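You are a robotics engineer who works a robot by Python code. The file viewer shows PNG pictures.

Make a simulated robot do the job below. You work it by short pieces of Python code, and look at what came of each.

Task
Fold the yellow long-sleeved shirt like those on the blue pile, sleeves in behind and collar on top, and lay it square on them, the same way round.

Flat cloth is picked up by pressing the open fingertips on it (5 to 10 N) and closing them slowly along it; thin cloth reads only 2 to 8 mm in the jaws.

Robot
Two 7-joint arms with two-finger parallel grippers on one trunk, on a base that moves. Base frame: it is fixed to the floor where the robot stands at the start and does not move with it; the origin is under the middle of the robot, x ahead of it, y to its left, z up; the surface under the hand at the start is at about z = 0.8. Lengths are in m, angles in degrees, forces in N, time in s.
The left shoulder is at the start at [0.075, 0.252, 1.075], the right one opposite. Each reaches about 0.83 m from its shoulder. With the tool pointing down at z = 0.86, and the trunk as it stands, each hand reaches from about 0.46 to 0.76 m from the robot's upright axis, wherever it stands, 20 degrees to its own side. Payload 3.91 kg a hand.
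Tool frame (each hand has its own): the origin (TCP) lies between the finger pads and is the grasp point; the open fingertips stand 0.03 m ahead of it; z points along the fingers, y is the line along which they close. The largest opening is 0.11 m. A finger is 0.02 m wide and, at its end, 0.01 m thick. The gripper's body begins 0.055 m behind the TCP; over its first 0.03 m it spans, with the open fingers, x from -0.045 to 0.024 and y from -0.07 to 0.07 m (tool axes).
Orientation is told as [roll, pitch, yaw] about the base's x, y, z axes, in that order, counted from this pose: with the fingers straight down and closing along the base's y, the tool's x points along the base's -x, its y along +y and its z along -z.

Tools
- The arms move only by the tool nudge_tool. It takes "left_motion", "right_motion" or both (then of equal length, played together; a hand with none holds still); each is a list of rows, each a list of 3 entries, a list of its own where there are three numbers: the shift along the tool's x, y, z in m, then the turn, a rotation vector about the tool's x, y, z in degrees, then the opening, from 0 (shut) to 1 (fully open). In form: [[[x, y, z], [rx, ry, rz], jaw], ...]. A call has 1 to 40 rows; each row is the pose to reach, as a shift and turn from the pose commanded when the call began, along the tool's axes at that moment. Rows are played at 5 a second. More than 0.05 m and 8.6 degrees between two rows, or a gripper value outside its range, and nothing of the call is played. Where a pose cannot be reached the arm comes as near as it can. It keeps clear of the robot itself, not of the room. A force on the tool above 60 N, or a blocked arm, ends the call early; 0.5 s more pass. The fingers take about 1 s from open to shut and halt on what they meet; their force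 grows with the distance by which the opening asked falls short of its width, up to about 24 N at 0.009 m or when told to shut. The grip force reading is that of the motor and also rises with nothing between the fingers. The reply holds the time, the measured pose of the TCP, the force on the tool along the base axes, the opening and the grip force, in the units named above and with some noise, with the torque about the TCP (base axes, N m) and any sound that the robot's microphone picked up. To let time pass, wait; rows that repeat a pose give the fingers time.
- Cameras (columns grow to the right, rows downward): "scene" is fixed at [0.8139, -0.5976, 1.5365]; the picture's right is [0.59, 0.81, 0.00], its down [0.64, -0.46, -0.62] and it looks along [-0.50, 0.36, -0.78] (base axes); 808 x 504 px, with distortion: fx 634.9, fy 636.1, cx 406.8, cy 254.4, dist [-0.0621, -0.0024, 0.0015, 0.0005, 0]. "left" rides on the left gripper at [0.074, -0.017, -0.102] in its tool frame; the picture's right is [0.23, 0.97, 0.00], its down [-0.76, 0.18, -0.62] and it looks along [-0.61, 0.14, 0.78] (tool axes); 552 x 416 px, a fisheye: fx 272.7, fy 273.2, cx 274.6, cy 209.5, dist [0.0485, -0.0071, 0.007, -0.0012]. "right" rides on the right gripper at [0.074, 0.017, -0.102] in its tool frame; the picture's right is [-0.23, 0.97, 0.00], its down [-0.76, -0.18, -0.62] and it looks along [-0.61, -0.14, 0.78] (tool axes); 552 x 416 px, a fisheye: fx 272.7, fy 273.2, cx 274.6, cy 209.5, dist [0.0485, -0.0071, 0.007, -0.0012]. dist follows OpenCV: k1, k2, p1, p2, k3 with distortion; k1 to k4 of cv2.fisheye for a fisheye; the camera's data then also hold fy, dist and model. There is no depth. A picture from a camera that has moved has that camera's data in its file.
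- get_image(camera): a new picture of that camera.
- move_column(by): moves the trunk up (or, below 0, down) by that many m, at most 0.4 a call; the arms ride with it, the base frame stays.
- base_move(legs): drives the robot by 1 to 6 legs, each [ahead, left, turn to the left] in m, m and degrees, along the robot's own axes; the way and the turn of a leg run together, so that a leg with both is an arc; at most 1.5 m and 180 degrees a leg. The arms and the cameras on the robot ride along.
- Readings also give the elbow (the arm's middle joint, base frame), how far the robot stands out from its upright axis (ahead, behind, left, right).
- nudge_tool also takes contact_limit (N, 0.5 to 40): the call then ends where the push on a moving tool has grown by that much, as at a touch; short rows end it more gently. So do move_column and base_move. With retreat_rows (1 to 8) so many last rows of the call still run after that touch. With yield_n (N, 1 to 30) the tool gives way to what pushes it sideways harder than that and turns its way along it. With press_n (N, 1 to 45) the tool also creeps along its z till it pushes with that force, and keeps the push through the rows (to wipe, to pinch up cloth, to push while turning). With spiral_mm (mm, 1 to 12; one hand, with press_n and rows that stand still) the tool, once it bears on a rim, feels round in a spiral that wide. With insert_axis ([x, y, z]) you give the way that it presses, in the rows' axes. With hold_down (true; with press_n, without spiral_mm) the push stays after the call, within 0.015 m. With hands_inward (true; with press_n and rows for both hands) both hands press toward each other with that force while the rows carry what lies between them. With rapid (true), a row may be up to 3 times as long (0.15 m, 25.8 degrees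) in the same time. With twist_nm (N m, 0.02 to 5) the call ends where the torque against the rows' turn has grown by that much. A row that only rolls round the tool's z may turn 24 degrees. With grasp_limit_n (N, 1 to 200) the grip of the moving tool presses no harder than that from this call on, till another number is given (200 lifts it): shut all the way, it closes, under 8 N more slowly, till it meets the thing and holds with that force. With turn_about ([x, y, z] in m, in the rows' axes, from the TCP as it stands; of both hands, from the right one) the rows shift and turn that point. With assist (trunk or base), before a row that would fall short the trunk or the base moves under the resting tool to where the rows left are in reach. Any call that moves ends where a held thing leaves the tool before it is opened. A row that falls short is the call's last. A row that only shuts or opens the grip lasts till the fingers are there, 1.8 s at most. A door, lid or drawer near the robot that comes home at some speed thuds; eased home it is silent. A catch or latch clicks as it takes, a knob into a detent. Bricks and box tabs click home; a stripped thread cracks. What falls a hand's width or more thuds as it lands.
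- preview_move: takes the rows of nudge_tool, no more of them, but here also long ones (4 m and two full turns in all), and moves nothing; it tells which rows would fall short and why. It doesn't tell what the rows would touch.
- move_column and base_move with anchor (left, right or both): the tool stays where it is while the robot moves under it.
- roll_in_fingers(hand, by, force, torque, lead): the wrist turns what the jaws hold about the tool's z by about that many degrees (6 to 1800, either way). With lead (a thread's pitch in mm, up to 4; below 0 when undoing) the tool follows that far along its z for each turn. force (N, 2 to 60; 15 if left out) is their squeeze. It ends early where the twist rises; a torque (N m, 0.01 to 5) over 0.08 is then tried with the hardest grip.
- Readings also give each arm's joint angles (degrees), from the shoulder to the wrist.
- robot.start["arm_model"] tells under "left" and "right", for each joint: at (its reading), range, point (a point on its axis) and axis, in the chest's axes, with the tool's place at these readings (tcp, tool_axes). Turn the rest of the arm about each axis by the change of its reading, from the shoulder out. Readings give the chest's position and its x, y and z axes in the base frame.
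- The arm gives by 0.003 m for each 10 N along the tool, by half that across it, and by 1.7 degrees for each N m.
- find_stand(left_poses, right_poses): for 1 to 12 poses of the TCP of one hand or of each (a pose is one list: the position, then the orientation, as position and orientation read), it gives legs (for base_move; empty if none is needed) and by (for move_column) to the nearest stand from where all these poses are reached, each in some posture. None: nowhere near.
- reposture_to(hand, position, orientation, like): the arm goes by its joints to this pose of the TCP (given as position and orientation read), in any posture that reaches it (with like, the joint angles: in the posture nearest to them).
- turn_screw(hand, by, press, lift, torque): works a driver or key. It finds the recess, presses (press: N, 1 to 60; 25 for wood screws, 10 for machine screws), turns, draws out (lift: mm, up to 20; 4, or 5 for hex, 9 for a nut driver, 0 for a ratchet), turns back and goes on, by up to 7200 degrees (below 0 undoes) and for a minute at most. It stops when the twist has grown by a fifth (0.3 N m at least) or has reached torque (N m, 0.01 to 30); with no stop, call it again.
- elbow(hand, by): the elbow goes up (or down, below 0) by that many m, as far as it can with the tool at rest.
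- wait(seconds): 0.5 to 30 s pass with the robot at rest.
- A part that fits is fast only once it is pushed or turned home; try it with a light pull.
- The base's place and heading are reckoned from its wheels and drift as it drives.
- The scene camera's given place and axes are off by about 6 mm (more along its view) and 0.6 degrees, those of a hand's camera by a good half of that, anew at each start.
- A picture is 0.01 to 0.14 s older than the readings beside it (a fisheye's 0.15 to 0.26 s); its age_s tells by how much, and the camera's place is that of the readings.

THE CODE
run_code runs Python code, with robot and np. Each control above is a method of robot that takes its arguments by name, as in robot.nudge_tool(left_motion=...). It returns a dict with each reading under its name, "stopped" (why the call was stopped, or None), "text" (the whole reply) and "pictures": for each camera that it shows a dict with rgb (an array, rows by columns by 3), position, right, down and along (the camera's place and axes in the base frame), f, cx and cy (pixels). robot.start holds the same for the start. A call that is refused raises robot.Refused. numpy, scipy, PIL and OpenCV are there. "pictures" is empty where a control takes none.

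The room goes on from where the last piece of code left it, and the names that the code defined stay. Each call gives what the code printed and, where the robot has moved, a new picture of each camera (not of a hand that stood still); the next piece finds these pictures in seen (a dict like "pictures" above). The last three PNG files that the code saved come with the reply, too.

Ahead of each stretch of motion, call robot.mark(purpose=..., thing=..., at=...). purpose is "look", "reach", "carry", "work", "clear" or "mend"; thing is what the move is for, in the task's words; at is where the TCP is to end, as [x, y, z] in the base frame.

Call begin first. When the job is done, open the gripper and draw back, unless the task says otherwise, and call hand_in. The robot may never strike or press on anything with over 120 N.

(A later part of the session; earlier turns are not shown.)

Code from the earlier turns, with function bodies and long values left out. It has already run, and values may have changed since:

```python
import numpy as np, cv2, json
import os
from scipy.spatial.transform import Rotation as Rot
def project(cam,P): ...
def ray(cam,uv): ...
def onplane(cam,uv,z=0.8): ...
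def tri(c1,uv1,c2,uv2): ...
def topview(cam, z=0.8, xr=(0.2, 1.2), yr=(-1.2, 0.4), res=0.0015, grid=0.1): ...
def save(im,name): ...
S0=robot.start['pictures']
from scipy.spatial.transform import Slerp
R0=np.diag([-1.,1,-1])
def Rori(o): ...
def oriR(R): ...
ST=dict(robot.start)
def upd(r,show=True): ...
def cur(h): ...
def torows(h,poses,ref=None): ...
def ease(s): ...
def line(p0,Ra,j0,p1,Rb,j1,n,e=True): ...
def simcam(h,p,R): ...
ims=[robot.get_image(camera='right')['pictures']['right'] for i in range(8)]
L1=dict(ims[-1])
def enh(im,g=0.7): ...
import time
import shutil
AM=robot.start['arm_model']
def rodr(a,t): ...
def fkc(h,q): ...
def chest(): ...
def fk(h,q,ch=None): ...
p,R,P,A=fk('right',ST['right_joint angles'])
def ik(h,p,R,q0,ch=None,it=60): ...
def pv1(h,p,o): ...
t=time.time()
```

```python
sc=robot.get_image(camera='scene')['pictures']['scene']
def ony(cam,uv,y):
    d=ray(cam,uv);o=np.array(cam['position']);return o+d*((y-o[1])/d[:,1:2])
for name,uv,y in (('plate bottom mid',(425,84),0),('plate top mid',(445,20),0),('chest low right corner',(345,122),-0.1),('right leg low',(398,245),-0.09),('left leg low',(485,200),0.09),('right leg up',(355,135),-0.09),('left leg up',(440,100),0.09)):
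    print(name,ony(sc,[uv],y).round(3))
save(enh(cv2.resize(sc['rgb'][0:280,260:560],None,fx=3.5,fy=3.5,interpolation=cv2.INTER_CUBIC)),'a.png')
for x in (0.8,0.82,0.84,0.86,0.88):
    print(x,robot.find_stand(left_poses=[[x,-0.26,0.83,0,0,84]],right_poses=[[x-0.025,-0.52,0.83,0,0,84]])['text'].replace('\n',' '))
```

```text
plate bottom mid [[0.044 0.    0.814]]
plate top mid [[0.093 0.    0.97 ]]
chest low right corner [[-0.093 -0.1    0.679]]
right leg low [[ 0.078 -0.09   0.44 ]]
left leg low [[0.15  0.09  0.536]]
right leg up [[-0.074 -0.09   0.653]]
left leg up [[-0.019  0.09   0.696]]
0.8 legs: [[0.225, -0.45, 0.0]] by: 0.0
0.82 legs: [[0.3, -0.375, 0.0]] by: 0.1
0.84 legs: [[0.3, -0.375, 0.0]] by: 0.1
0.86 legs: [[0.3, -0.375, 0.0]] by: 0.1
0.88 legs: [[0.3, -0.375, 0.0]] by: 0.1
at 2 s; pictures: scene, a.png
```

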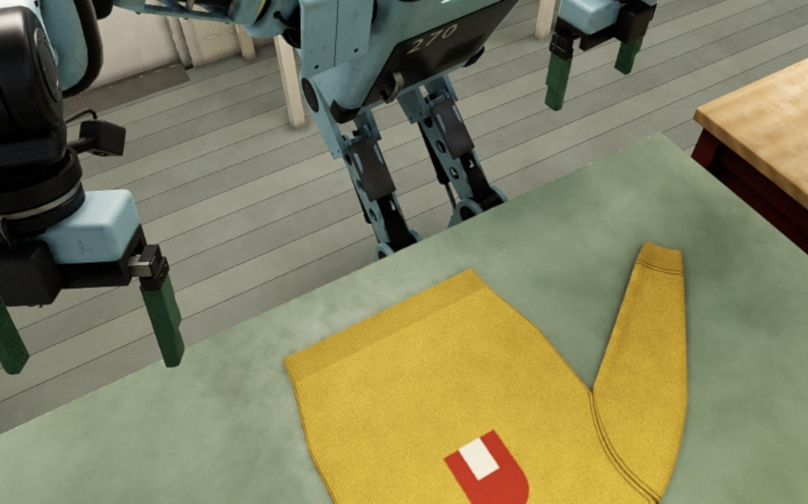

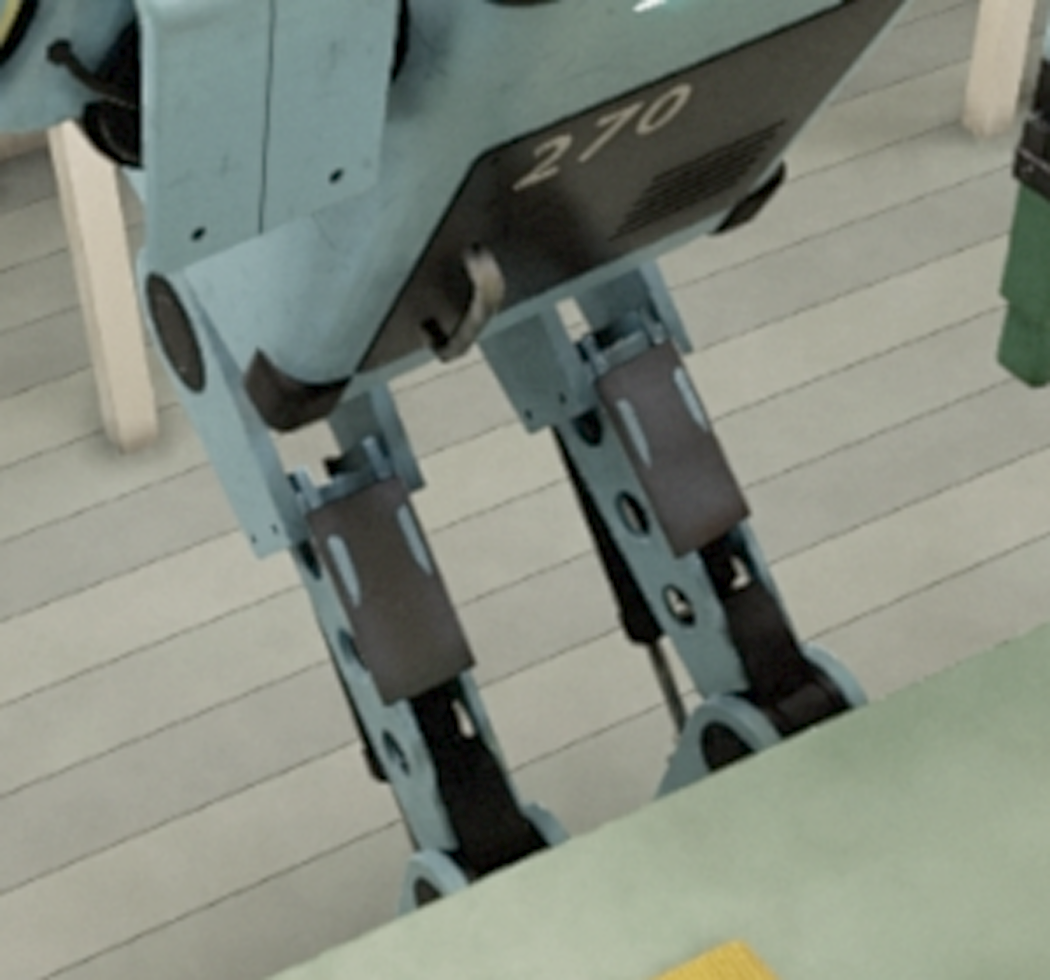

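```python
TH=np.radians(-5.6);RT=Rot.from_euler('z',TH).as_matrix()
def W(u,v,z=0.8): return RT@np.array([u,v,z])
def T(p): return np.asarray(p)@RT
def RW(yaw=0,pitch=0,roll=0):
    # yaw about the vertical first, then lean about table v (pitch) and table u (roll)
    return RT@Rot.from_euler('x',roll,degrees=True).as_matrix()@Rot.from_euler('y',pitch,degrees=True).as_matrix()@Rot.from_euler('z',yaw,degrees=True).as_matrix()@R0
def camT(cam):
    c=dict(cam)
    for k in('position','right','down','along'): c[k]=T(cam[k])
    return c
def tv(cam,z=0.802,ur=(0.3,1.0),vr=(-0.8,0.3),res=0.001,grid=0.05): return topview(camT(cam),z,ur,vr,res,grid)
def pic(name,n=1):
    ims=[robot.get_image(camera=name)['pictures'][name] for i in range(n)]
    c=dict(ims[-1]);c['rgb']=np.mean([i['rgb'] for i in ims],0).astype(np.uint8);return c
robot.mark(purpose='reach',thing='yellow shirt',at=[float(a) for a in W(0.6,-0.37,1.09)])
r=upd(robot.base_move(legs=[[0.155,-0.321,-5.6]]))
b=ST['robot x, y, heading'];print(T([b[0],b[1],0]))
L2=pic('right',4);L2l=pic('left',4)
save(enh(tv(L2,0.83,(0.55,0.95),(-1.1,-0.6),0.0005)),'a.png')
save(tv(L2l),'b.png')
```

```text
stopped: None t 6.0 base [0.1377, -0.3199, -4.7] chest [0.1956, -0.323, 1.0849]
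  left [0.5601, -0.4096, 1.0882] [-0.4, 0.0, -4.5] F [-0.1, -0.1, -0.2] w 0.11 g 0.0 q [146.9, 3.4, -84.4, 85.4, -64.9, 98.1, -94.9]
  right [0.5638, -1.0143, 1.1491] [0.1, -18.0, -37.4] F [-0.3, -0.1, 0.1] w 0.11 g 0.0 q [17.5, 124.5, 12.4, 63.0, 116.7, -83.9, 16.9]
[ 0.16825958 -0.30493608  0.        ]
at 6 s; pictures: scene, right, left, a.png, b.png
```

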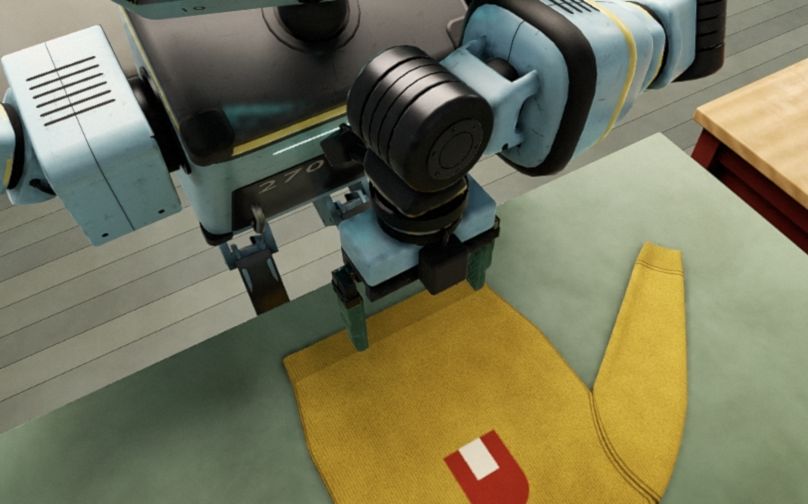

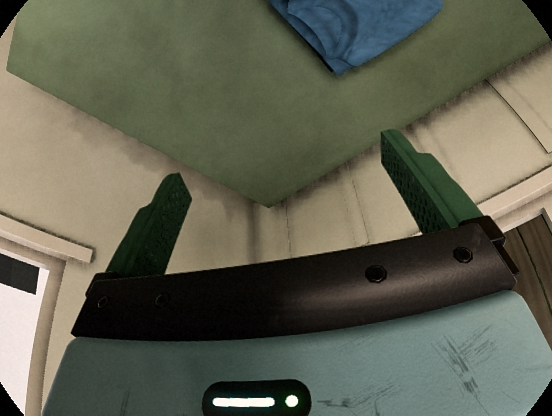

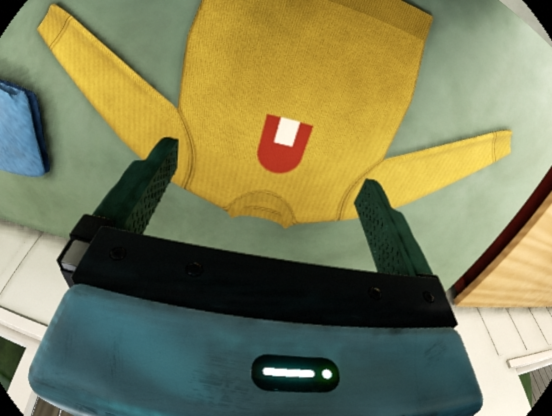

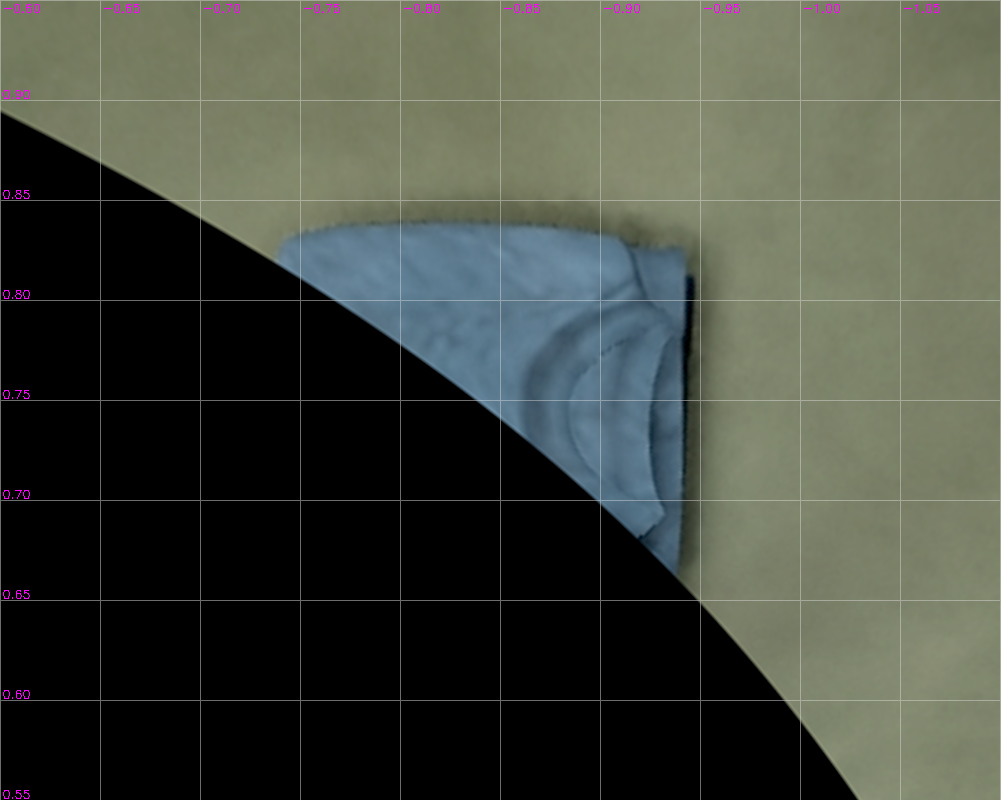

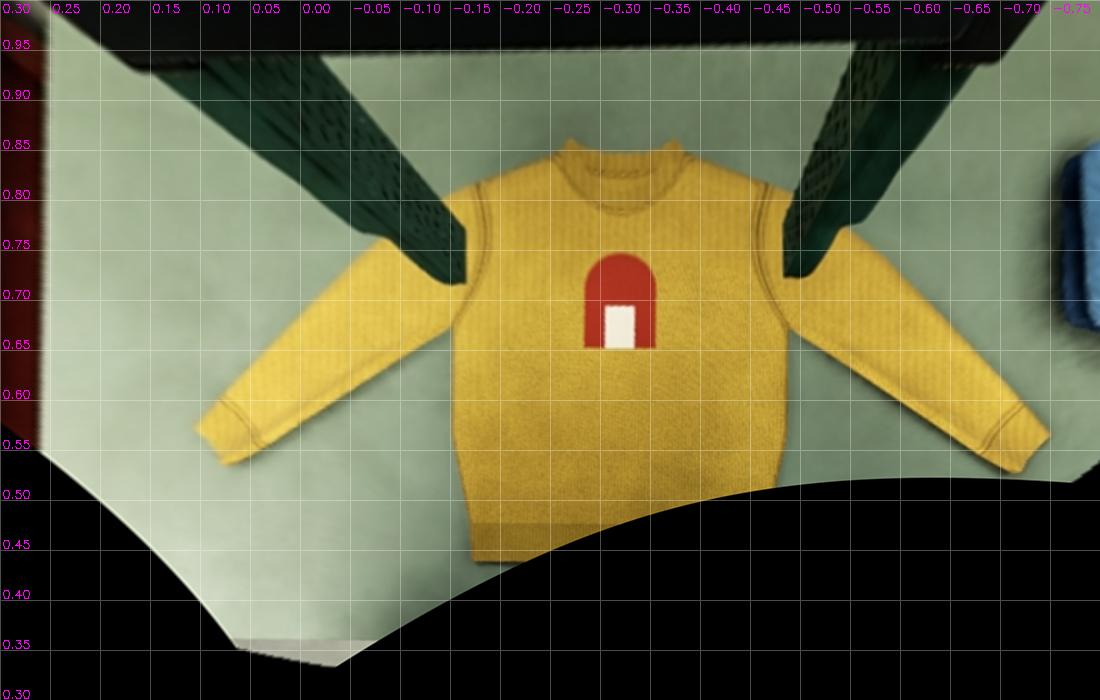

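```python
rng=np.random.default_rng(0)
def sols(h,p,R,n=60):
    rg=np.array(AM[h]['range']);out=[]
    for i in range(n):
        q,e=ik(h,p,R,rng.uniform(rg[:,0],rg[:,1]),it=80)
        if e<1e-3: out.append(q)
    return out
for q in sorted(sols('right',W(0.80,-0.44,0.93),RW(90),70),key=lambda q:q[0]):
    print(q.round(0),fk('right',q)[2][3].round(2))
q,e=ik('left',W(0.80,-0.20,0.93),RW(90),ST['left_joint angles']);print('left',q.round(0),e,fk('left',q)[2][3].round(2))
```

```text
[ 109.   17.  -58.   68. -113.  111.  134.] [ 0.51 -0.67  1.02]
[ 113.   19.  -64.   68.   73. -107.  -45.] [ 0.51 -0.68  1.04]
[ 114.   20.  -68.   68.   76. -105.  -44.] [ 0.51 -0.69  1.05]
[ 119.   21.  -77.   68.   83. -100.  -43.] [ 0.51 -0.69  1.07]
[127.  22. -92.  68. -85.  92. 137.] [ 0.5  -0.7   1.11]
[129.  22. -95.  67. -83.  90. 137.] [ 0.5  -0.7   1.11]
[130.  22. -97.  68. -81.  89. 137.] [ 0.5  -0.69  1.12]
[ 132.   21. -100.   68.  101.  -88.  -44.] [ 0.5  -0.69  1.13]
[ 133.   21. -102.   67.  -77.   87.  136.] [ 0.5  -0.69  1.13]
[ 141.   18. -119.   67.  116.  -78.  -47.] [ 0.5  -0.68  1.17]
[ 144.   17. -123.   68.  -59.   76.  132.] [ 0.49 -0.67  1.18]
left [ 134.   12. -105.   61.  -73.   85.  -45.] 0.0001263390742422036 [ 0.56 -0.06  1.14]
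at 6 s; pictures: none, as the robot has not moved
```

```python
def jaw(h): return min(1,ST[h+'_gripper_width']/0.11)
def chk(rows):
    pr=np.zeros(3);Rr=Rot.identity();a=b=0
    for r in rows:
        R=Rot.from_rotvec(r[1],degrees=True);a=max(a,np.linalg.norm(np.array(r[0])-pr));b=max(b,np.degrees((Rr.inv()*R).magnitude()));pr=np.array(r[0]);Rr=R
    return round(a,3),round(b,1)
def go(paths,run=True,ref=None,force=False,**kw):
    args={h+'_motion':torows(h,ps,None if ref is None else ref.get(h)) for h,ps in paths.items()}
    print('steps',{k:(len(v),)+chk(v) for k,v in args.items()})
    pv=robot.preview_move(**args)['text'];print(pv)
    if run and (force or pv.startswith('every')):
        return upd(robot.nudge_tool(**args,**kw))
def showT():
    for h in('left','right'): print(h,'table',T(cur(h)[0]).round(4))
    b=ST['robot x, y, heading'];print('base table',T([b[0],b[1],0]).round(3),b[2]+5.6)
pl=W(0.797,-0.20,0.90);pr_=W(0.797,-0.438,0.90)
robot.mark(purpose='reach',thing='yellow shirt, left shoulder',at=pl.tolist())
r=go({'left':line(*cur('left'),1,pl,RW(90),0.035/0.11,14)})
if r and not r['stopped']:
    robot.mark(purpose='reach',thing='yellow shirt, right shoulder',at=W(0.78,-0.46,0.95).tolist())
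    r=upd(robot.reposture_to(hand='right',position=W(0.78,-0.46,0.95).tolist(),orientation=oriR(RW(90)).tolist(),like=[132,21,-100,68,101,-88,-44]))
    showT()
    A_l=pic('left',4);A_r=pic('right',4)
    save(tv(A_l,0.803,(0.65,0.95),(-0.4,0.0),0.0005,0.05),'a.png');save(tv(A_r,0.803,(0.65,0.95),(-0.6,-0.1),0.0005,0.05),'b.png')
```

```text
steps {'left_motion': (14, np.float64(0.028), np.float64(7.9))}
every row is in reach
stopped: None t 9.1 base [0.1377, -0.3201, -4.7] chest [0.1955, -0.3226, 1.0854]
  left [0.7738, -0.2763, 0.8997] [-0.1, 0.3, 84.3] F [0.1, -0.1, -0.4] w 0.0351 g 0.0 q [130.4, 13.1, -104.4, 62.6, -76.3, 83.0, -43.6]
  right [0.5639, -1.0139, 1.1495] [0.1, -18.0, -37.4] F [0.0, 0.0, 0.3] w 0.11 g 0.1 q [17.5, 124.4, 12.4, 63.0, 116.6, -83.8, 16.9]
stopped: None t 14.3 base [0.1377, -0.3201, -4.7] chest [0.1957, -0.3227, 1.0843]
  left [0.7736, -0.2765, 0.8997] [-0.1, 0.2, 84.1] F [0.1, 0.1, -0.2] w 0.0351 g 0.0 q [131.2, 13.0, -105.5, 62.8, -75.4, 82.5, -43.7]
  right [0.7315, -0.5341, 0.9499] [0.1, 0.1, 84.6] F [0.2, 0.0, 0.0] w 0.11 g 0.0 q [131.6, 26.9, -95.0, 75.0, 98.8, -92.0, -41.3]
left table [ 0.7969 -0.1997  0.8997]
right table [ 0.7801 -0.4602  0.9499]
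base table [ 0.168 -0.305  0.   ] 0.8999999999999995
at 14 s; pictures: scene, right, left, a.png, b.png
```

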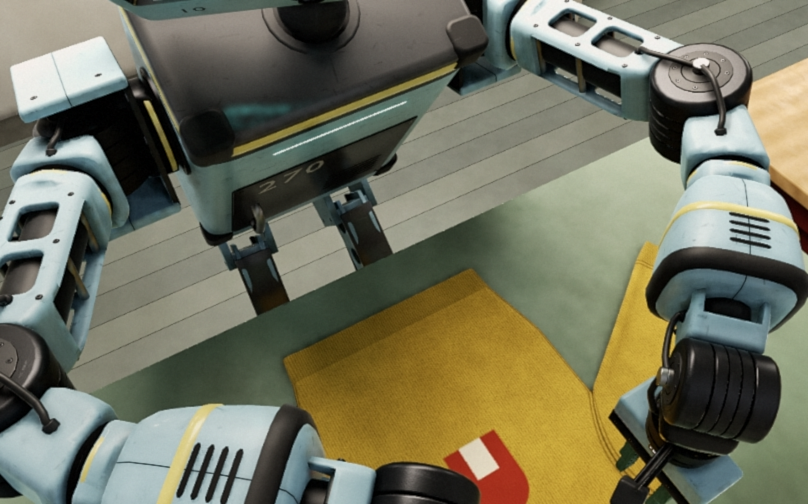

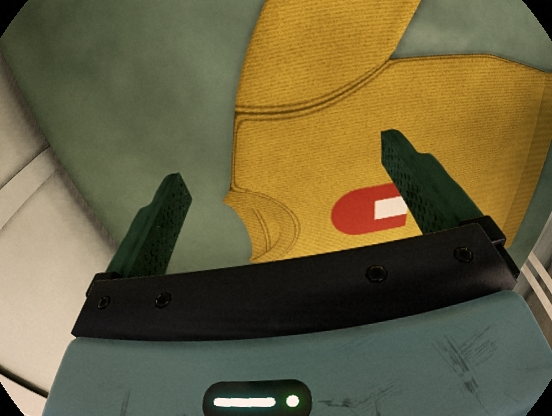

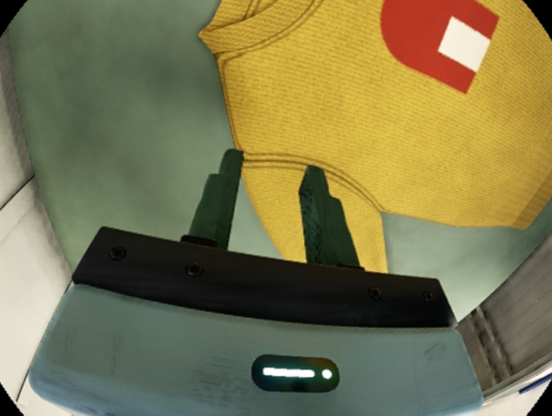

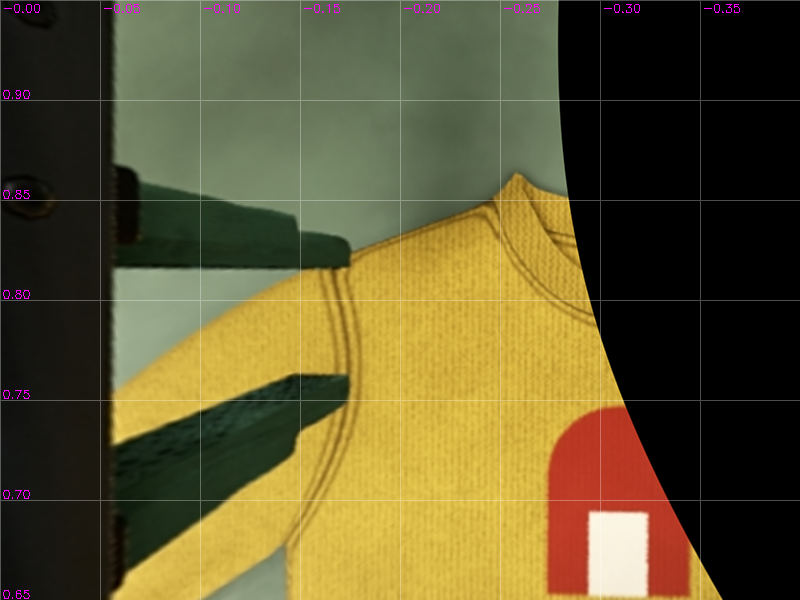

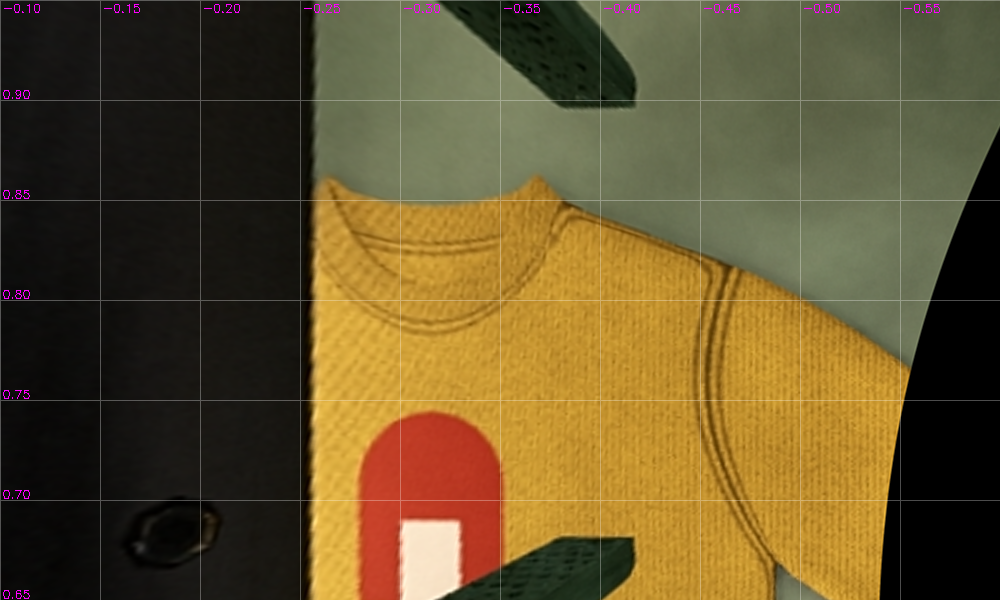

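```python
J=0.035/0.11
gl=W(0.799,-0.190,0.842);gr=W(0.799,-0.435,0.842)
robot.mark(purpose='reach',thing='yellow shirt, both shoulders',at=W(0.799,-0.435,0.832).tolist())
r=go({'left':line(*cur('left'),J,gl,RW(90),J,7),'right':line(*cur('right'),1,gr,RW(90),J,7)})
if r and not r['stopped']:
    still=lambda j,n:[[[0,0,0],[0,0,0],j]]*n
    r=upd(robot.nudge_tool(left_motion=still(J,6),right_motion=still(J,6),press_n=7));print(r['text'])
    showT()
```

```text
steps {'left_motion': (7, np.float64(0.01), np.float64(0.1)), 'right_motion': (7, np.float64(0.02), np.float64(0.0))}
every row is in reach
stopped: None t 16.2 base [0.1377, -0.3201, -4.7] chest [0.1959, -0.3228, 1.0827]
  left [0.7775, -0.2667, 0.8423] [0.3, 0.0, 84.7] F [-0.1, -0.1, -0.2] w 0.0351 g 0.1 q [126.2, 13.3, -107.1, 61.7, -78.1, 78.4, -44.3]
  right [0.753, -0.5108, 0.8416] [0.1, 0.0, 84.2] F [-0.1, 0.3, 0.4] w 0.0349 g 0.0 q [121.9, 21.0, -98.2, 67.6, 93.5, -82.6, -42.4]
stopped: None t 17.5 base [0.1377, -0.3201, -4.7] chest [0.195, -0.3225, 1.0829]
  left [0.7765, -0.2672, 0.8342] [0.2, 0.0, 84.7] F [-0.8, 0.9, 7.6] w 0.0351 g 0.1 q [125.3, 13.1, -107.2, 61.4, -78.6, 77.5, -44.3]
  right [0.753, -0.5106, 0.8354] [-0.1, -0.1, 84.2] F [0.3, -1.2, 7.4] w 0.0347 g 0.1 q [121.1, 20.9, -98.2, 67.4, 92.8, -81.9, -42.4]
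clock: 17.5
left_position: [0.7765, -0.2672, 0.8342]
left_orientation: [0.2, 0.0, 84.7]
left_wrist_force: [-0.8, 0.9, 7.6]
left_mean force: [-0.11, 0.15, 2.68]
left_ft_torque: [-0.03, -0.01, -0.01]
left_gripper_width: 0.0351
left_gripper_force: 0.1
left_joint angles: [125.3, 13.1, -107.2, 61.4, -78.6, 77.5, -44.3]
left_elbow: [0.5659, -0.052, 1.0849]
right_position: [0.753, -0.5106, 0.8354]
right_orientation: [-0.1, -0.1, 84.2]
right_wrist_force: [0.3, -1.2, 7.4]
right_mean force: [0.1, -0.47, 3.24]
right_ft_torque: [0.0, 0.06, 0.01]
right_gripper_width: 0.0347
right_gripper_force: 0.1
right_joint angles: [121.1, 20.9, -98.2, 67.4, 92.8, -81.9, -42.4]
right_elbow: [0.506, -0.691, 1.0651]
left joints allow a turn about the tool's z of: [120.0, -220.0]
right joints allow a turn about the tool's z of: [210.0, -130.0]
trunk travel left (down, up): [-0.338, 0.176]
robot x, y, heading: [0.1377, -0.3201, -4.7]
stands out: [0.69, 0.31, 0.38, 0.42]
chest position: [0.195, -0.3225, 1.0829]
chest axes: [[0.8494, -0.0673, -0.5234], [0.079, 0.9969, 0.0], [0.5218, -0.0414, 0.8521]]
left table [ 0.7989 -0.1902  0.8342]
right table [ 0.7992 -0.4347  0.8354]
base table [ 0.168 -0.305  0.   ] 0.8999999999999995
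at 18 s; pictures: scene, right, left
```

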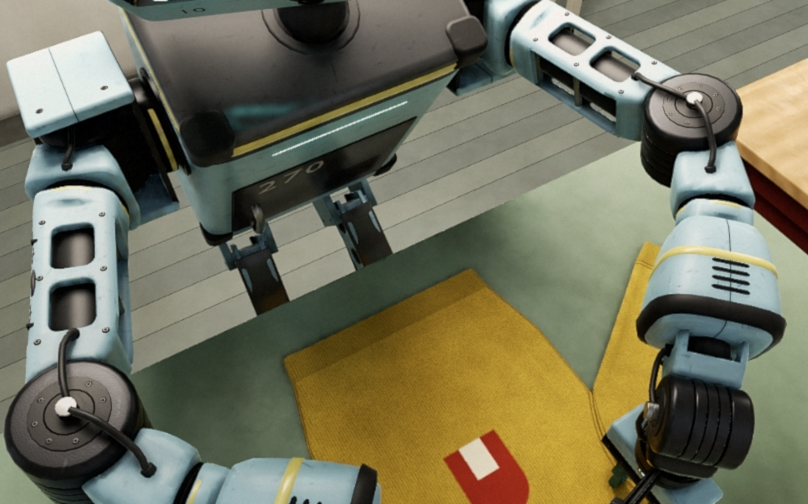

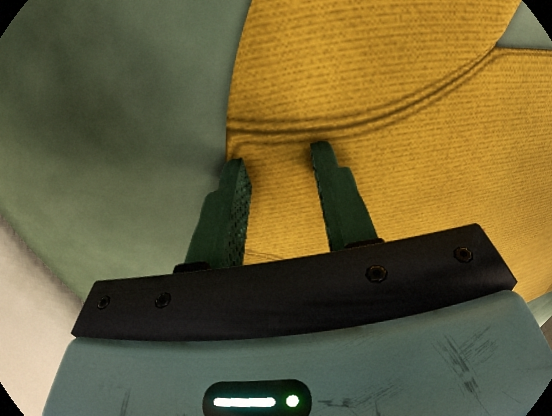

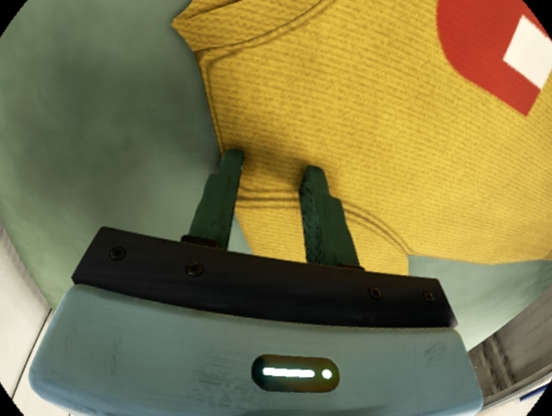

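```python
def closing(j0,n=6,hold=2): return [[[0,0,0],[0,0,0],float(j0*(1-(i+1)/n))] for i in range(n)]+[[[0,0,0],[0,0,0],0.0]]*hold
robot.mark(purpose='work',thing='yellow shirt, pinch both shoulders',at=W(0.799,-0.435,0.835).tolist())
r=upd(robot.nudge_tool(left_motion=closing(J),right_motion=closing(J),press_n=7));showT()
```

```text
stopped: None t 25.1 base [0.1377, -0.3201, -4.7] chest [0.1949, -0.3224, 1.0829]
  left [0.7763, -0.268, 0.8343] [-0.3, -0.1, 84.5] F [0.4, 0.5, 6.0] w 0.0077 g 3.7 q [125.4, 13.2, -107.3, 62.1, -79.0, 77.2, -43.9]
  right [0.7527, -0.5101, 0.8355] [-0.2, -0.3, 84.2] F [-1.9, -0.2, 9.1] w 0.0071 g 4.1 q [121.0, 21.0, -98.0, 67.6, 92.7, -81.9, -42.3]
left table [ 0.7987 -0.191   0.8343]
right table [ 0.7989 -0.4342  0.8355]
base table [ 0.168 -0.305  0.   ] 0.8999999999999995
at 25 s; pictures: scene, right, left
```

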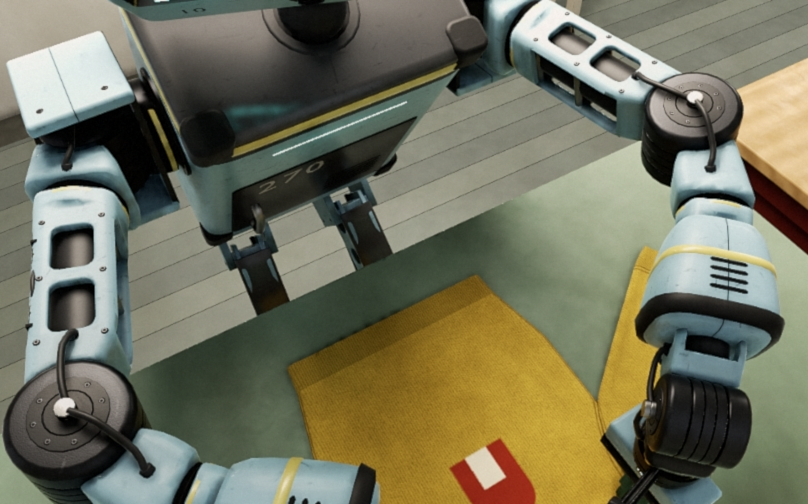

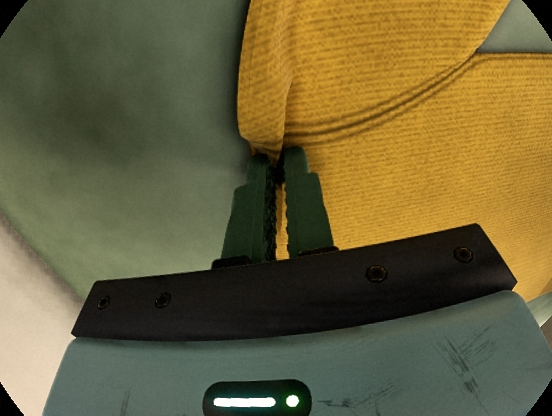

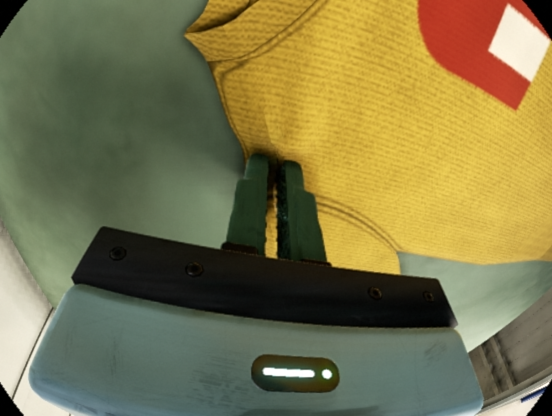

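```python
from scipy.interpolate import CubicSpline, PchipInterpolator
def curve(way,n,e=0.5):
    # way: list of (table pos, R, jaw); smooth path at even pace
    P=np.array([w[0] for w in way],float);Rs=Rot.from_matrix([w[1] for w in way]);Js=np.array([w[2] for w in way],float)
    ang=np.degrees((Rs[:-1].inv()*Rs[1:]).magnitude())
    d=np.maximum(np.linalg.norm(np.diff(P,axis=0),axis=1),ang*0.004)+1e-6
    t=np.r_[0,np.cumsum(d)];t/=t[-1]
    cs=PchipInterpolator(t,P) if len(way)>2 else (lambda s:P[0]*(1-s)+P[1]*s)
    sl=Slerp(t,Rs);out=[]
    for i in range(1,n+1):
        s=i/n;s=min(1,(1-e)*s+e*ease(s))
        out.append((RT@cs(s),sl(s).as_matrix(),float(np.interp(s,t,Js))))
    return out
def here(h,j): p,R=cur(h);return (T(p),R,j)
paths={}
for h,v in(('left',-0.194),('right',-0.431)):
    paths[h]=curve([here(h,0),((0.785,v,0.90),RW(90),0),((0.72,v,1.01),RW(90),0),((0.65,v,1.09),RW(90),0)],14)
robot.mark(purpose='work',thing='yellow shirt, turn it face down',at=W(0.65,-0.431,1.09).tolist())
r=go(paths);showT()
```

```text
steps {'left_motion': (14, np.float64(0.027), np.float64(0.1)), 'right_motion': (14, np.float64(0.027), np.float64(0.1))}
every row is in reach
stopped: None t 28.6 base [0.1378, -0.3201, -4.7] chest [0.196, -0.3227, 1.0851]
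  left [0.6298, -0.2564, 1.0869] [0.5, 0.1, 84.4] F [0.0, -0.2, -0.5] w 0.0034 g 23.0 q [151.3, 26.1, -94.9, 93.3, -62.3, 96.9, -23.3]
  right [0.6055, -0.4923, 1.0859] [0.0, 0.2, 84.5] F [0.2, 0.1, -0.2] w 0.0041 g 23.7 q [144.8, 32.0, -85.8, 97.7, 112.3, -103.4, -20.0]
left table [ 0.6518 -0.1937  1.0869]
right table [ 0.6507 -0.4309  1.0859]
base table [ 0.168 -0.305  0.   ] 0.8999999999999995
at 29 s; pictures: scene, right, left
```

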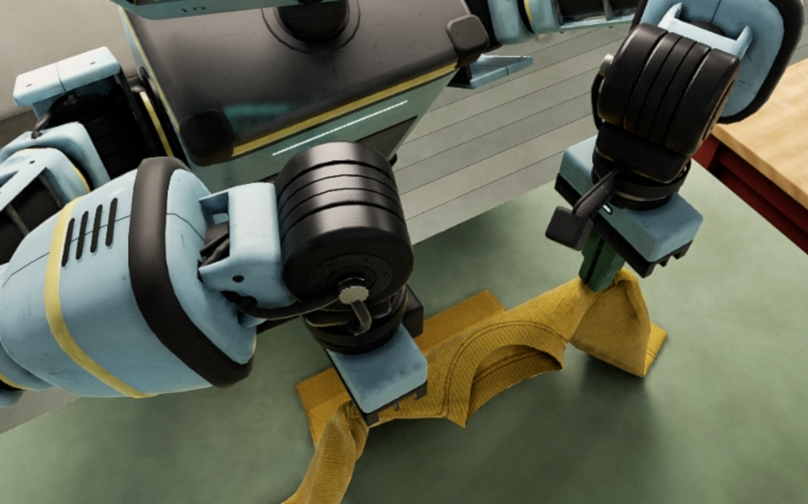

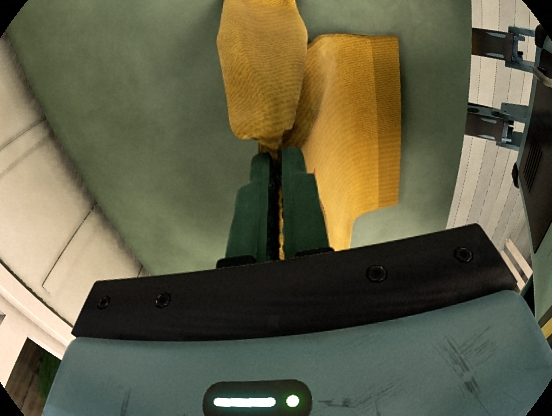

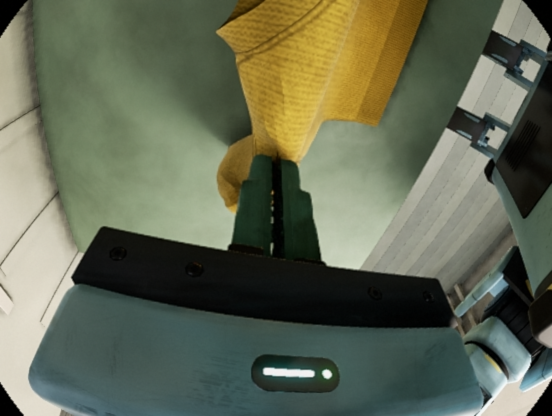

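```python
robot.mark(purpose='work',thing='yellow shirt, turn it face down',at=W(0.65,-0.431,1.25).tolist())
r=upd(robot.move_column(by=0.16));showT();print(r['text'])
```

```text
stopped: None t 31.3 base [0.1379, -0.3201, -4.7] chest [0.1365, -0.3179, 1.2495]
  left [0.6312, -0.2572, 1.2447] [0.6, -0.1, 84.6] F [0.5, 0.2, -0.4] w 0.0034 g 23.0 q [116.8, 20.9, -80.4, 79.8, -77.2, 107.6, -28.7]
  right [0.6068, -0.4921, 1.2435] [0.3, 0.3, 84.2] F [0.0, 0.7, -0.2] w 0.0042 g 24.4 q [109.8, 25.1, -69.6, 84.6, 96.3, -115.0, -26.3]
left table [ 0.6533 -0.1944  1.2447]
right table [ 0.6519 -0.4305  1.2435]
base table [ 0.168 -0.305  0.   ] 0.8999999999999995
clock: 31.3
left_position: [0.6312, -0.2572, 1.2447]
left_orientation: [0.6, -0.1, 84.6]
left_wrist_force: [0.5, 0.2, -0.4]
left_ft_torque: [-0.09, 0.09, 0.02]
left_gripper_width: 0.0034
left_gripper_force: 23.0
left_joint angles: [116.8, 20.9, -80.4, 79.8, -77.2, 107.6, -28.7]
left_elbow: [0.489, -0.0019, 1.338]
right_position: [0.6068, -0.4921, 1.2435]
right_orientation: [0.3, 0.3, 84.2]
right_wrist_force: [0.0, 0.7, -0.2]
right_ft_torque: [-0.05, -0.01, 0.0]
right_gripper_width: 0.0042
right_gripper_force: 24.4
right_joint angles: [109.8, 25.1, -69.6, 84.6, 96.3, -115.0, -26.3]
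right_elbow: [0.4331, -0.7099, 1.3032]
trunk travel left (down, up): [-0.498, 0.016]
robot x, y, heading: [0.1379, -0.3201, -4.7]
stands out: [0.54, 0.28, 0.42, 0.45]
chest position: [0.1365, -0.3179, 1.2495]
chest axes: [[0.9781, -0.0775, -0.1931], [0.079, 0.9969, 0.0], [0.1925, -0.0152, 0.9812]]
at 31 s; pictures: scene, right, left
```

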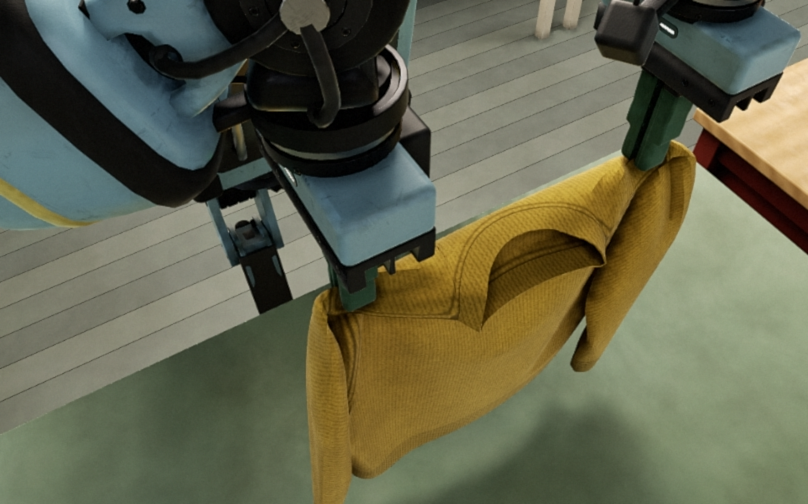

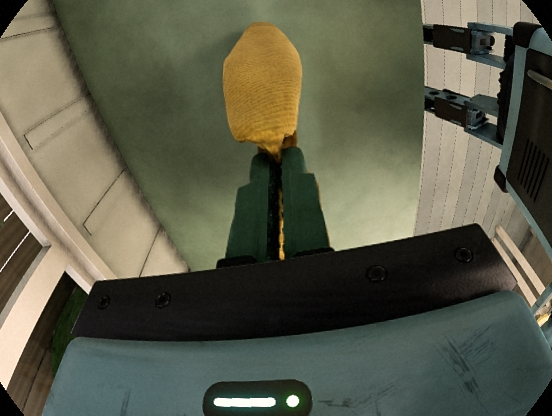

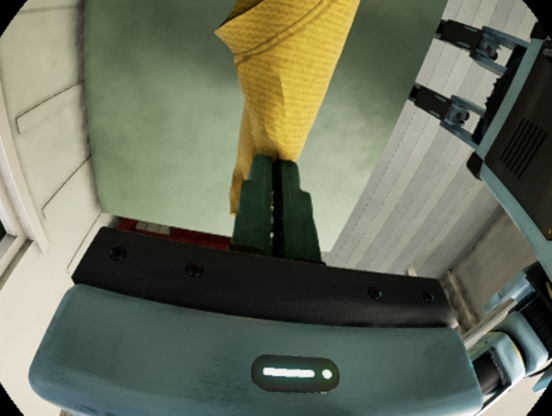

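```python
sc=seen['scene'];scT=camT(sc)
def onv(cam,uv,v): return ony(camT(cam),[uv],v)[0].round(3)
print('cuff',onv(sc,(581,371),-0.15),onv(sc,(581,371),-0.17),'hem corner',onv(sc,(368,477),-0.46))
def pairpose(c,ang,half,z,rl=0,rr=0):
    # ang: turn of the pair from side by side; left hand at +half
    d=np.array([-np.sin(np.radians(ang)),np.cos(np.radians(ang))])*half
    return {'left':((c[0]+d[0],c[1]+d[1],z),RW(90+ang,0,rl),0),'right':((c[0]-d[0],c[1]-d[1],z),RW(90+ang,0,rr),0)}
def build(keys,n,e=0.5):
    # keys: list of (cu,cv,ang,half,z,rl,rr)
    K=np.array(keys,float)
    d=np.linalg.norm(np.diff(K[:,[0,1,4]],axis=0),axis=1)+np.abs(np.diff(K[:,2]))*0.004+1e-6
    t=np.r_[0,np.cumsum(d)];t/=t[-1];f=PchipInterpolator(t,K);out={'left':[],'right':[]}
    for i in range(1,n+1):
        s=i/n;k=f(min(1,(1-e)*s+e*ease(s)));pp=pairpose(k[:2],k[2],k[3],k[4],k[5],k[6])
        for h in out: out[h].append((RT@np.array(pp[h][0]),pp[h][1],0))
    return out
k0=(0.6525,-0.3125,0,0.118,1.244,0,0)
for cu,cv,zz,rl in((0.62,-0.31,1.22,0),(0.62,-0.33,1.22,-15),(0.62,-0.36,1.21,-25),(0.60,-0.36,1.21,-15)):
    print(cu,cv,zz,rl)
    go(build([k0,(cu,cv,-90,0.118,zz,rl,0),(cu,cv+0.19,-90,0.118,1.02,rl,0)],30),run=False)
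print(RW(0,0,-15)[:,2]@RT)
```

```text
cuff [ 0.661 -0.15   0.85 ] [ 0.672 -0.17   0.887] hem corner [ 0.717 -0.46   1.074]
0.62 -0.31 1.22 0
steps {'left_motion': (30, np.float64(0.028), np.float64(7.1)), 'right_motion': (30, np.float64(0.028), np.float64(7.1))}
every row is in reach
0.62 -0.33 1.22 -15
steps {'left_motion': (30, np.float64(0.028), np.float64(7.2)), 'right_motion': (30, np.float64(0.028), np.float64(7.1))}
every row is in reach
0.62 -0.36 1.21 -25
steps {'left_motion': (30, np.float64(0.028), np.float64(7.2)), 'right_motion': (30, np.float64(0.028), np.float64(6.9))}
every row is in reach
0.6 -0.36 1.21 -15
steps {'left_motion': (30, np.float64(0.029), np.float64(7.0)), 'right_motion': (30, np.float64(0.029), np.float64(6.9))}
every row is in reach
[-2.14154914e-19 -2.58819045e-01 -9.65925826e-01]
at 33 s; pictures: scene
```

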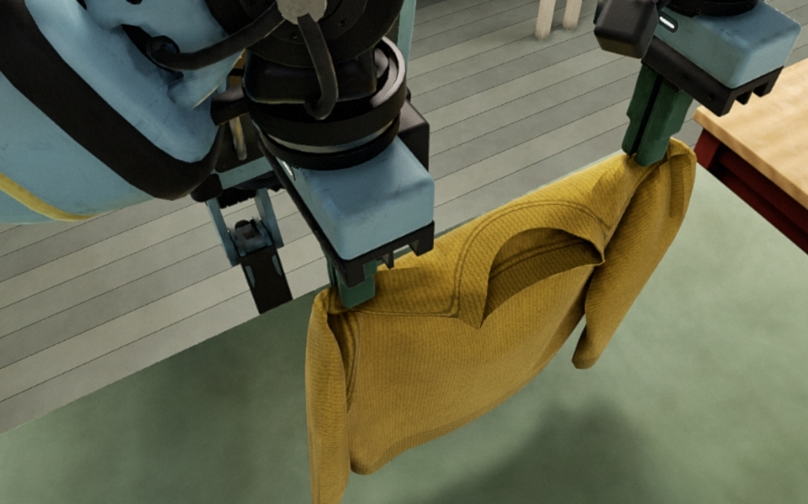

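```python
TIP=0.025
def pairpose(c,ang,half,z,rl=0,rr=0,yaw0=90):
    d=np.array([-np.sin(np.radians(ang)),np.cos(np.radians(ang))])*half;out={}
    for h,s,ro in(('left',1,rl),('right',-1,rr)):
        R=RW(yaw0+ang,0,ro);tip=np.array([c[0]+s*d[0],c[1]+s*d[1],z-TIP])
        out[h]=(tip-TIP*T(R[:,2]),R,0)
    return out
k0=(0.6525,-0.3125,0,0.118,1.244,0,0)
for cu,cv,rl,rr,ce,rle,rre in((0.62,-0.42,-30,-10,-0.06,-20,0),(0.62,-0.45,-35,-20,-0.08,-30,-10),(0.62,-0.42,-30,-20,-0.10,-30,-20),(0.63,-0.42,-35,-20,-0.02,-30,0)):
    print(cu,cv,rl,rr,ce,rle,rre)
    go(build([k0,(cu,cv,-90,0.118,1.21,rl,rr),(cu,(cv+ce)/2,-90,0.118,1.02,(rl+rle)/2,(rr+rre)/2),(cu,ce,-90,0.118,0.86,rle,rre)],36),run=False)
```

```text
0.62 -0.42 -30 -10 -0.06 -20 0
steps {'left_motion': (36, np.float64(0.042), np.float64(7.2)), 'right_motion': (36, np.float64(0.042), np.float64(6.9))}
right hand would fall short: row 32, 33, 34, 35, 36 (row 32: the arm would meet the robot's body; short by 0.01 m and 0.0 degrees; no clear posture reaches the last pose from here; it does with the base 0.071 m ahead and 0.071 to the left; it does with the tool turned by [30.0, -3.0, 0.0] degrees about the base axes; with assist the robot looks for a place from which the rows are in reach)
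0.62 -0.45 -35 -20 -0.08 -30 -10
steps {'left_motion': (36, np.float64(0.043), np.float64(7.2)), 'right_motion': (36, np.float64(0.043), np.float64(6.9))}
right hand would fall short: row 31, 32, 33, 34, 35, 36 (row 31: the arm would meet the robot's body; short by 0.011 m and 0.0 degrees; no clear posture reaches the last pose from here; it does with the base 0.0 m ahead and 0.1 to the left; it does with the tool turned by [30.0, -3.0, 0.0] degrees about the base axes; with assist the robot looks for a place from which the rows are in reach)
0.62 -0.42 -30 -20 -0.1 -30 -20
steps {'left_motion': (36, np.float64(0.041), np.float64(7.1)), 'right_motion': (36, np.float64(0.041), np.float64(6.9))}
right hand would fall short: row 30, 31, 32, 33, 34, 35, 36 (row 30: the arm would meet the robot's body; short by 0.017 m and 0.0 degrees; no clear posture reaches the last pose from here; it does with the base 0.0 m ahead and 0.1 to the left; it does with the tool turned by [30.0, -3.0, 0.0] degrees about the base axes; with assist the robot looks for a place from which the rows are in reach)
0.63 -0.42 -35 -20 -0.02 -30 0
steps {'left_motion': (36, np.float64(0.044), np.float64(7.5)), 'right_motion': (36, np.float64(0.043), np.float64(7.2))}
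left hand would fall short: row 34, 35, 36 (row 34: joint 7 at its end (1 is at the shoulder); short by 0.014 m and 0.0 degrees; another posture of the arm reaches the last pose; with assist the robot looks for a place from which the rows are in reach)
right hand would fall short: row 30, 31, 32, 33, 34, 35, 36 (row 30: the arm would meet the robot's body; short by 0.025 m and 1.0 degrees; no clear posture reaches the last pose from here; it does with the base 0.0 m ahead and 0.1 to the left; with assist the robot looks for a place from which the rows are in reach)
at 33 s; pictures: scene
```

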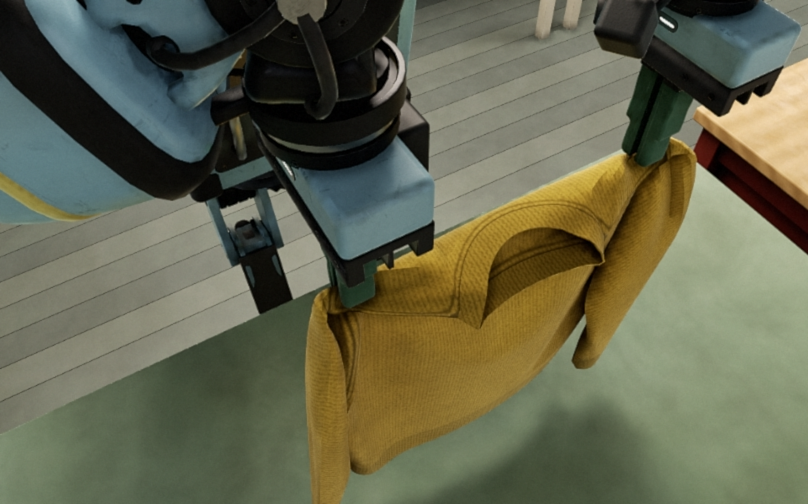

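```python
robot.mark(purpose='work',thing='yellow shirt, turn it face down',at=W(0.507,-0.16,1.03).tolist())
keys=[k0,(0.635,-0.365,-50,0.118,1.238,-10,-4),(0.625,-0.39,-90,0.118,1.215,-20,-10),(0.625,-0.29,-90,0.118,1.135,-20,-10),(0.625,-0.165,-90,0.118,1.03,-20,-10)]
r=go(build(keys,36,0.4));showT()
```

```text
steps {'left_motion': (36, np.float64(0.029), np.float64(6.9)), 'right_motion': (36, np.float64(0.029), np.float64(6.7))}
every row is in reach
stopped: None t 41.1 base [0.1377, -0.32, -4.7] chest [0.1358, -0.3178, 1.249]
  left [0.7236, -0.2285, 1.031] [-19.7, -0.3, -5.4] F [-0.6, -0.5, -0.4] w 0.0032 g 23.1 q [93.4, 27.2, -82.3, 68.4, -82.8, 78.6, -141.6]
  right [0.4873, -0.2095, 1.032] [-9.8, -0.5, -5.3] F [0.5, 0.1, -0.1] w 0.0039 g 24.7 q [113.6, -16.8, -106.8, 79.9, 106.0, -82.3, 93.2]
left table [ 0.7424 -0.1568  1.031 ]
right table [ 0.5054 -0.1609  1.032 ]
base table [ 0.168 -0.305  0.   ] 0.8999999999999995
at 41 s; pictures: scene, right, left
```

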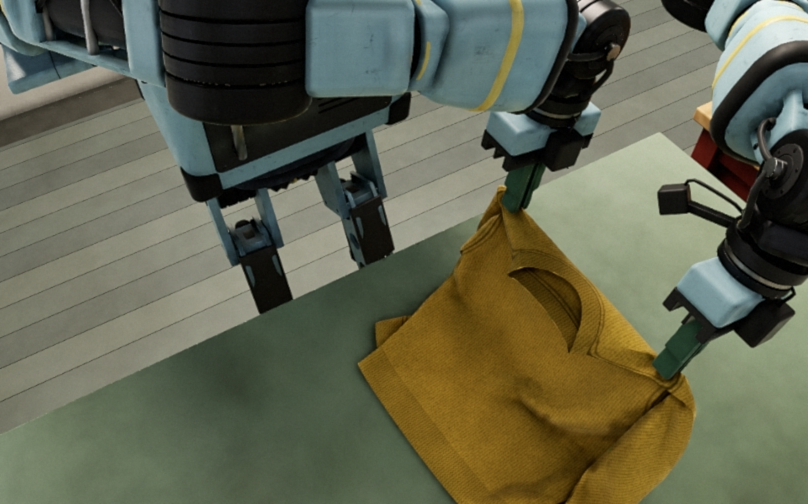

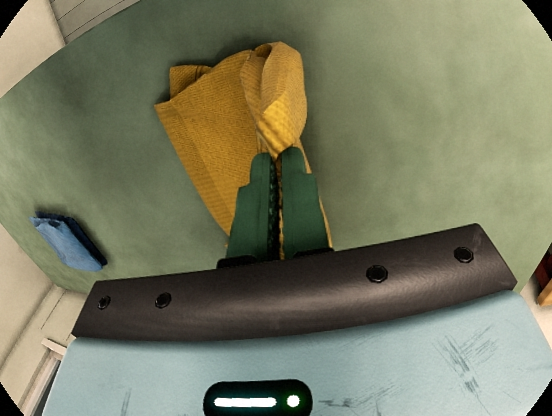

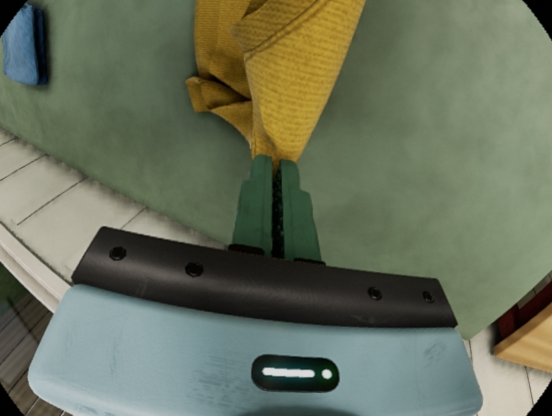

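```python
robot.mark(purpose='work',thing='yellow shirt, turn it face down',at=W(0.507,0.07,0.84).tolist())
r=upd(robot.base_move(legs=[[0.0,0.22,-0.9]],anchor='both'));showT()
if not r['stopped']:
    keys=[(0.625,-0.165,-90,0.118,1.03,-20,-10),(0.625,-0.04,-90,0.118,0.925,-25,-15),(0.625,0.035,-90,0.119,0.865,-30,-20),(0.625,0.06,-90,0.12,0.842,-30,-22)]
    r=go(build(keys,16));showT()
```

```text
stopped: None t 46.0 base [0.157, -0.1045, -5.2] chest [0.1539, -0.1011, 1.2497]
  left [0.7239, -0.2274, 1.0307] [-19.9, -0.4, -5.6] F [-0.7, -0.1, -0.1] w 0.0032 g 22.6 q [94.8, -4.7, -83.5, 42.7, -85.8, 75.6, -135.2]
  right [0.4874, -0.2102, 1.0313] [-10.1, -0.3, -5.2] F [0.5, 0.2, -0.1] w 0.0039 g 24.4 q [117.9, 18.8, -112.3, 117.7, 97.7, -78.3, 94.2]
left table [ 0.7426 -0.1557  1.0307]
right table [ 0.5056 -0.1616  1.0313]
base table [ 0.166 -0.089  0.   ] 0.39999999999999947
steps {'left_motion': (16, np.float64(0.023), np.float64(1.5)), 'right_motion': (16, np.float64(0.023), np.float64(1.1))}
right hand would fall short: row 13, 14, 15, 16 (row 13: the arm would meet the robot's body; short by 0.01 m and 1.0 degrees; no clear posture reaches the last pose from here; it does with the base 0.071 m ahead and 0.071 to the left; it does with the tool turned by [30.0, -3.0, 0.0] degrees about the base axes; with assist the robot looks for a place from which the rows are in reach)
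left table [ 0.7426 -0.1557  1.0307]
right table [ 0.5056 -0.1616  1.0313]
base table [ 0.166 -0.089  0.   ] 0.39999999999999947
at 46 s; pictures: scene
```

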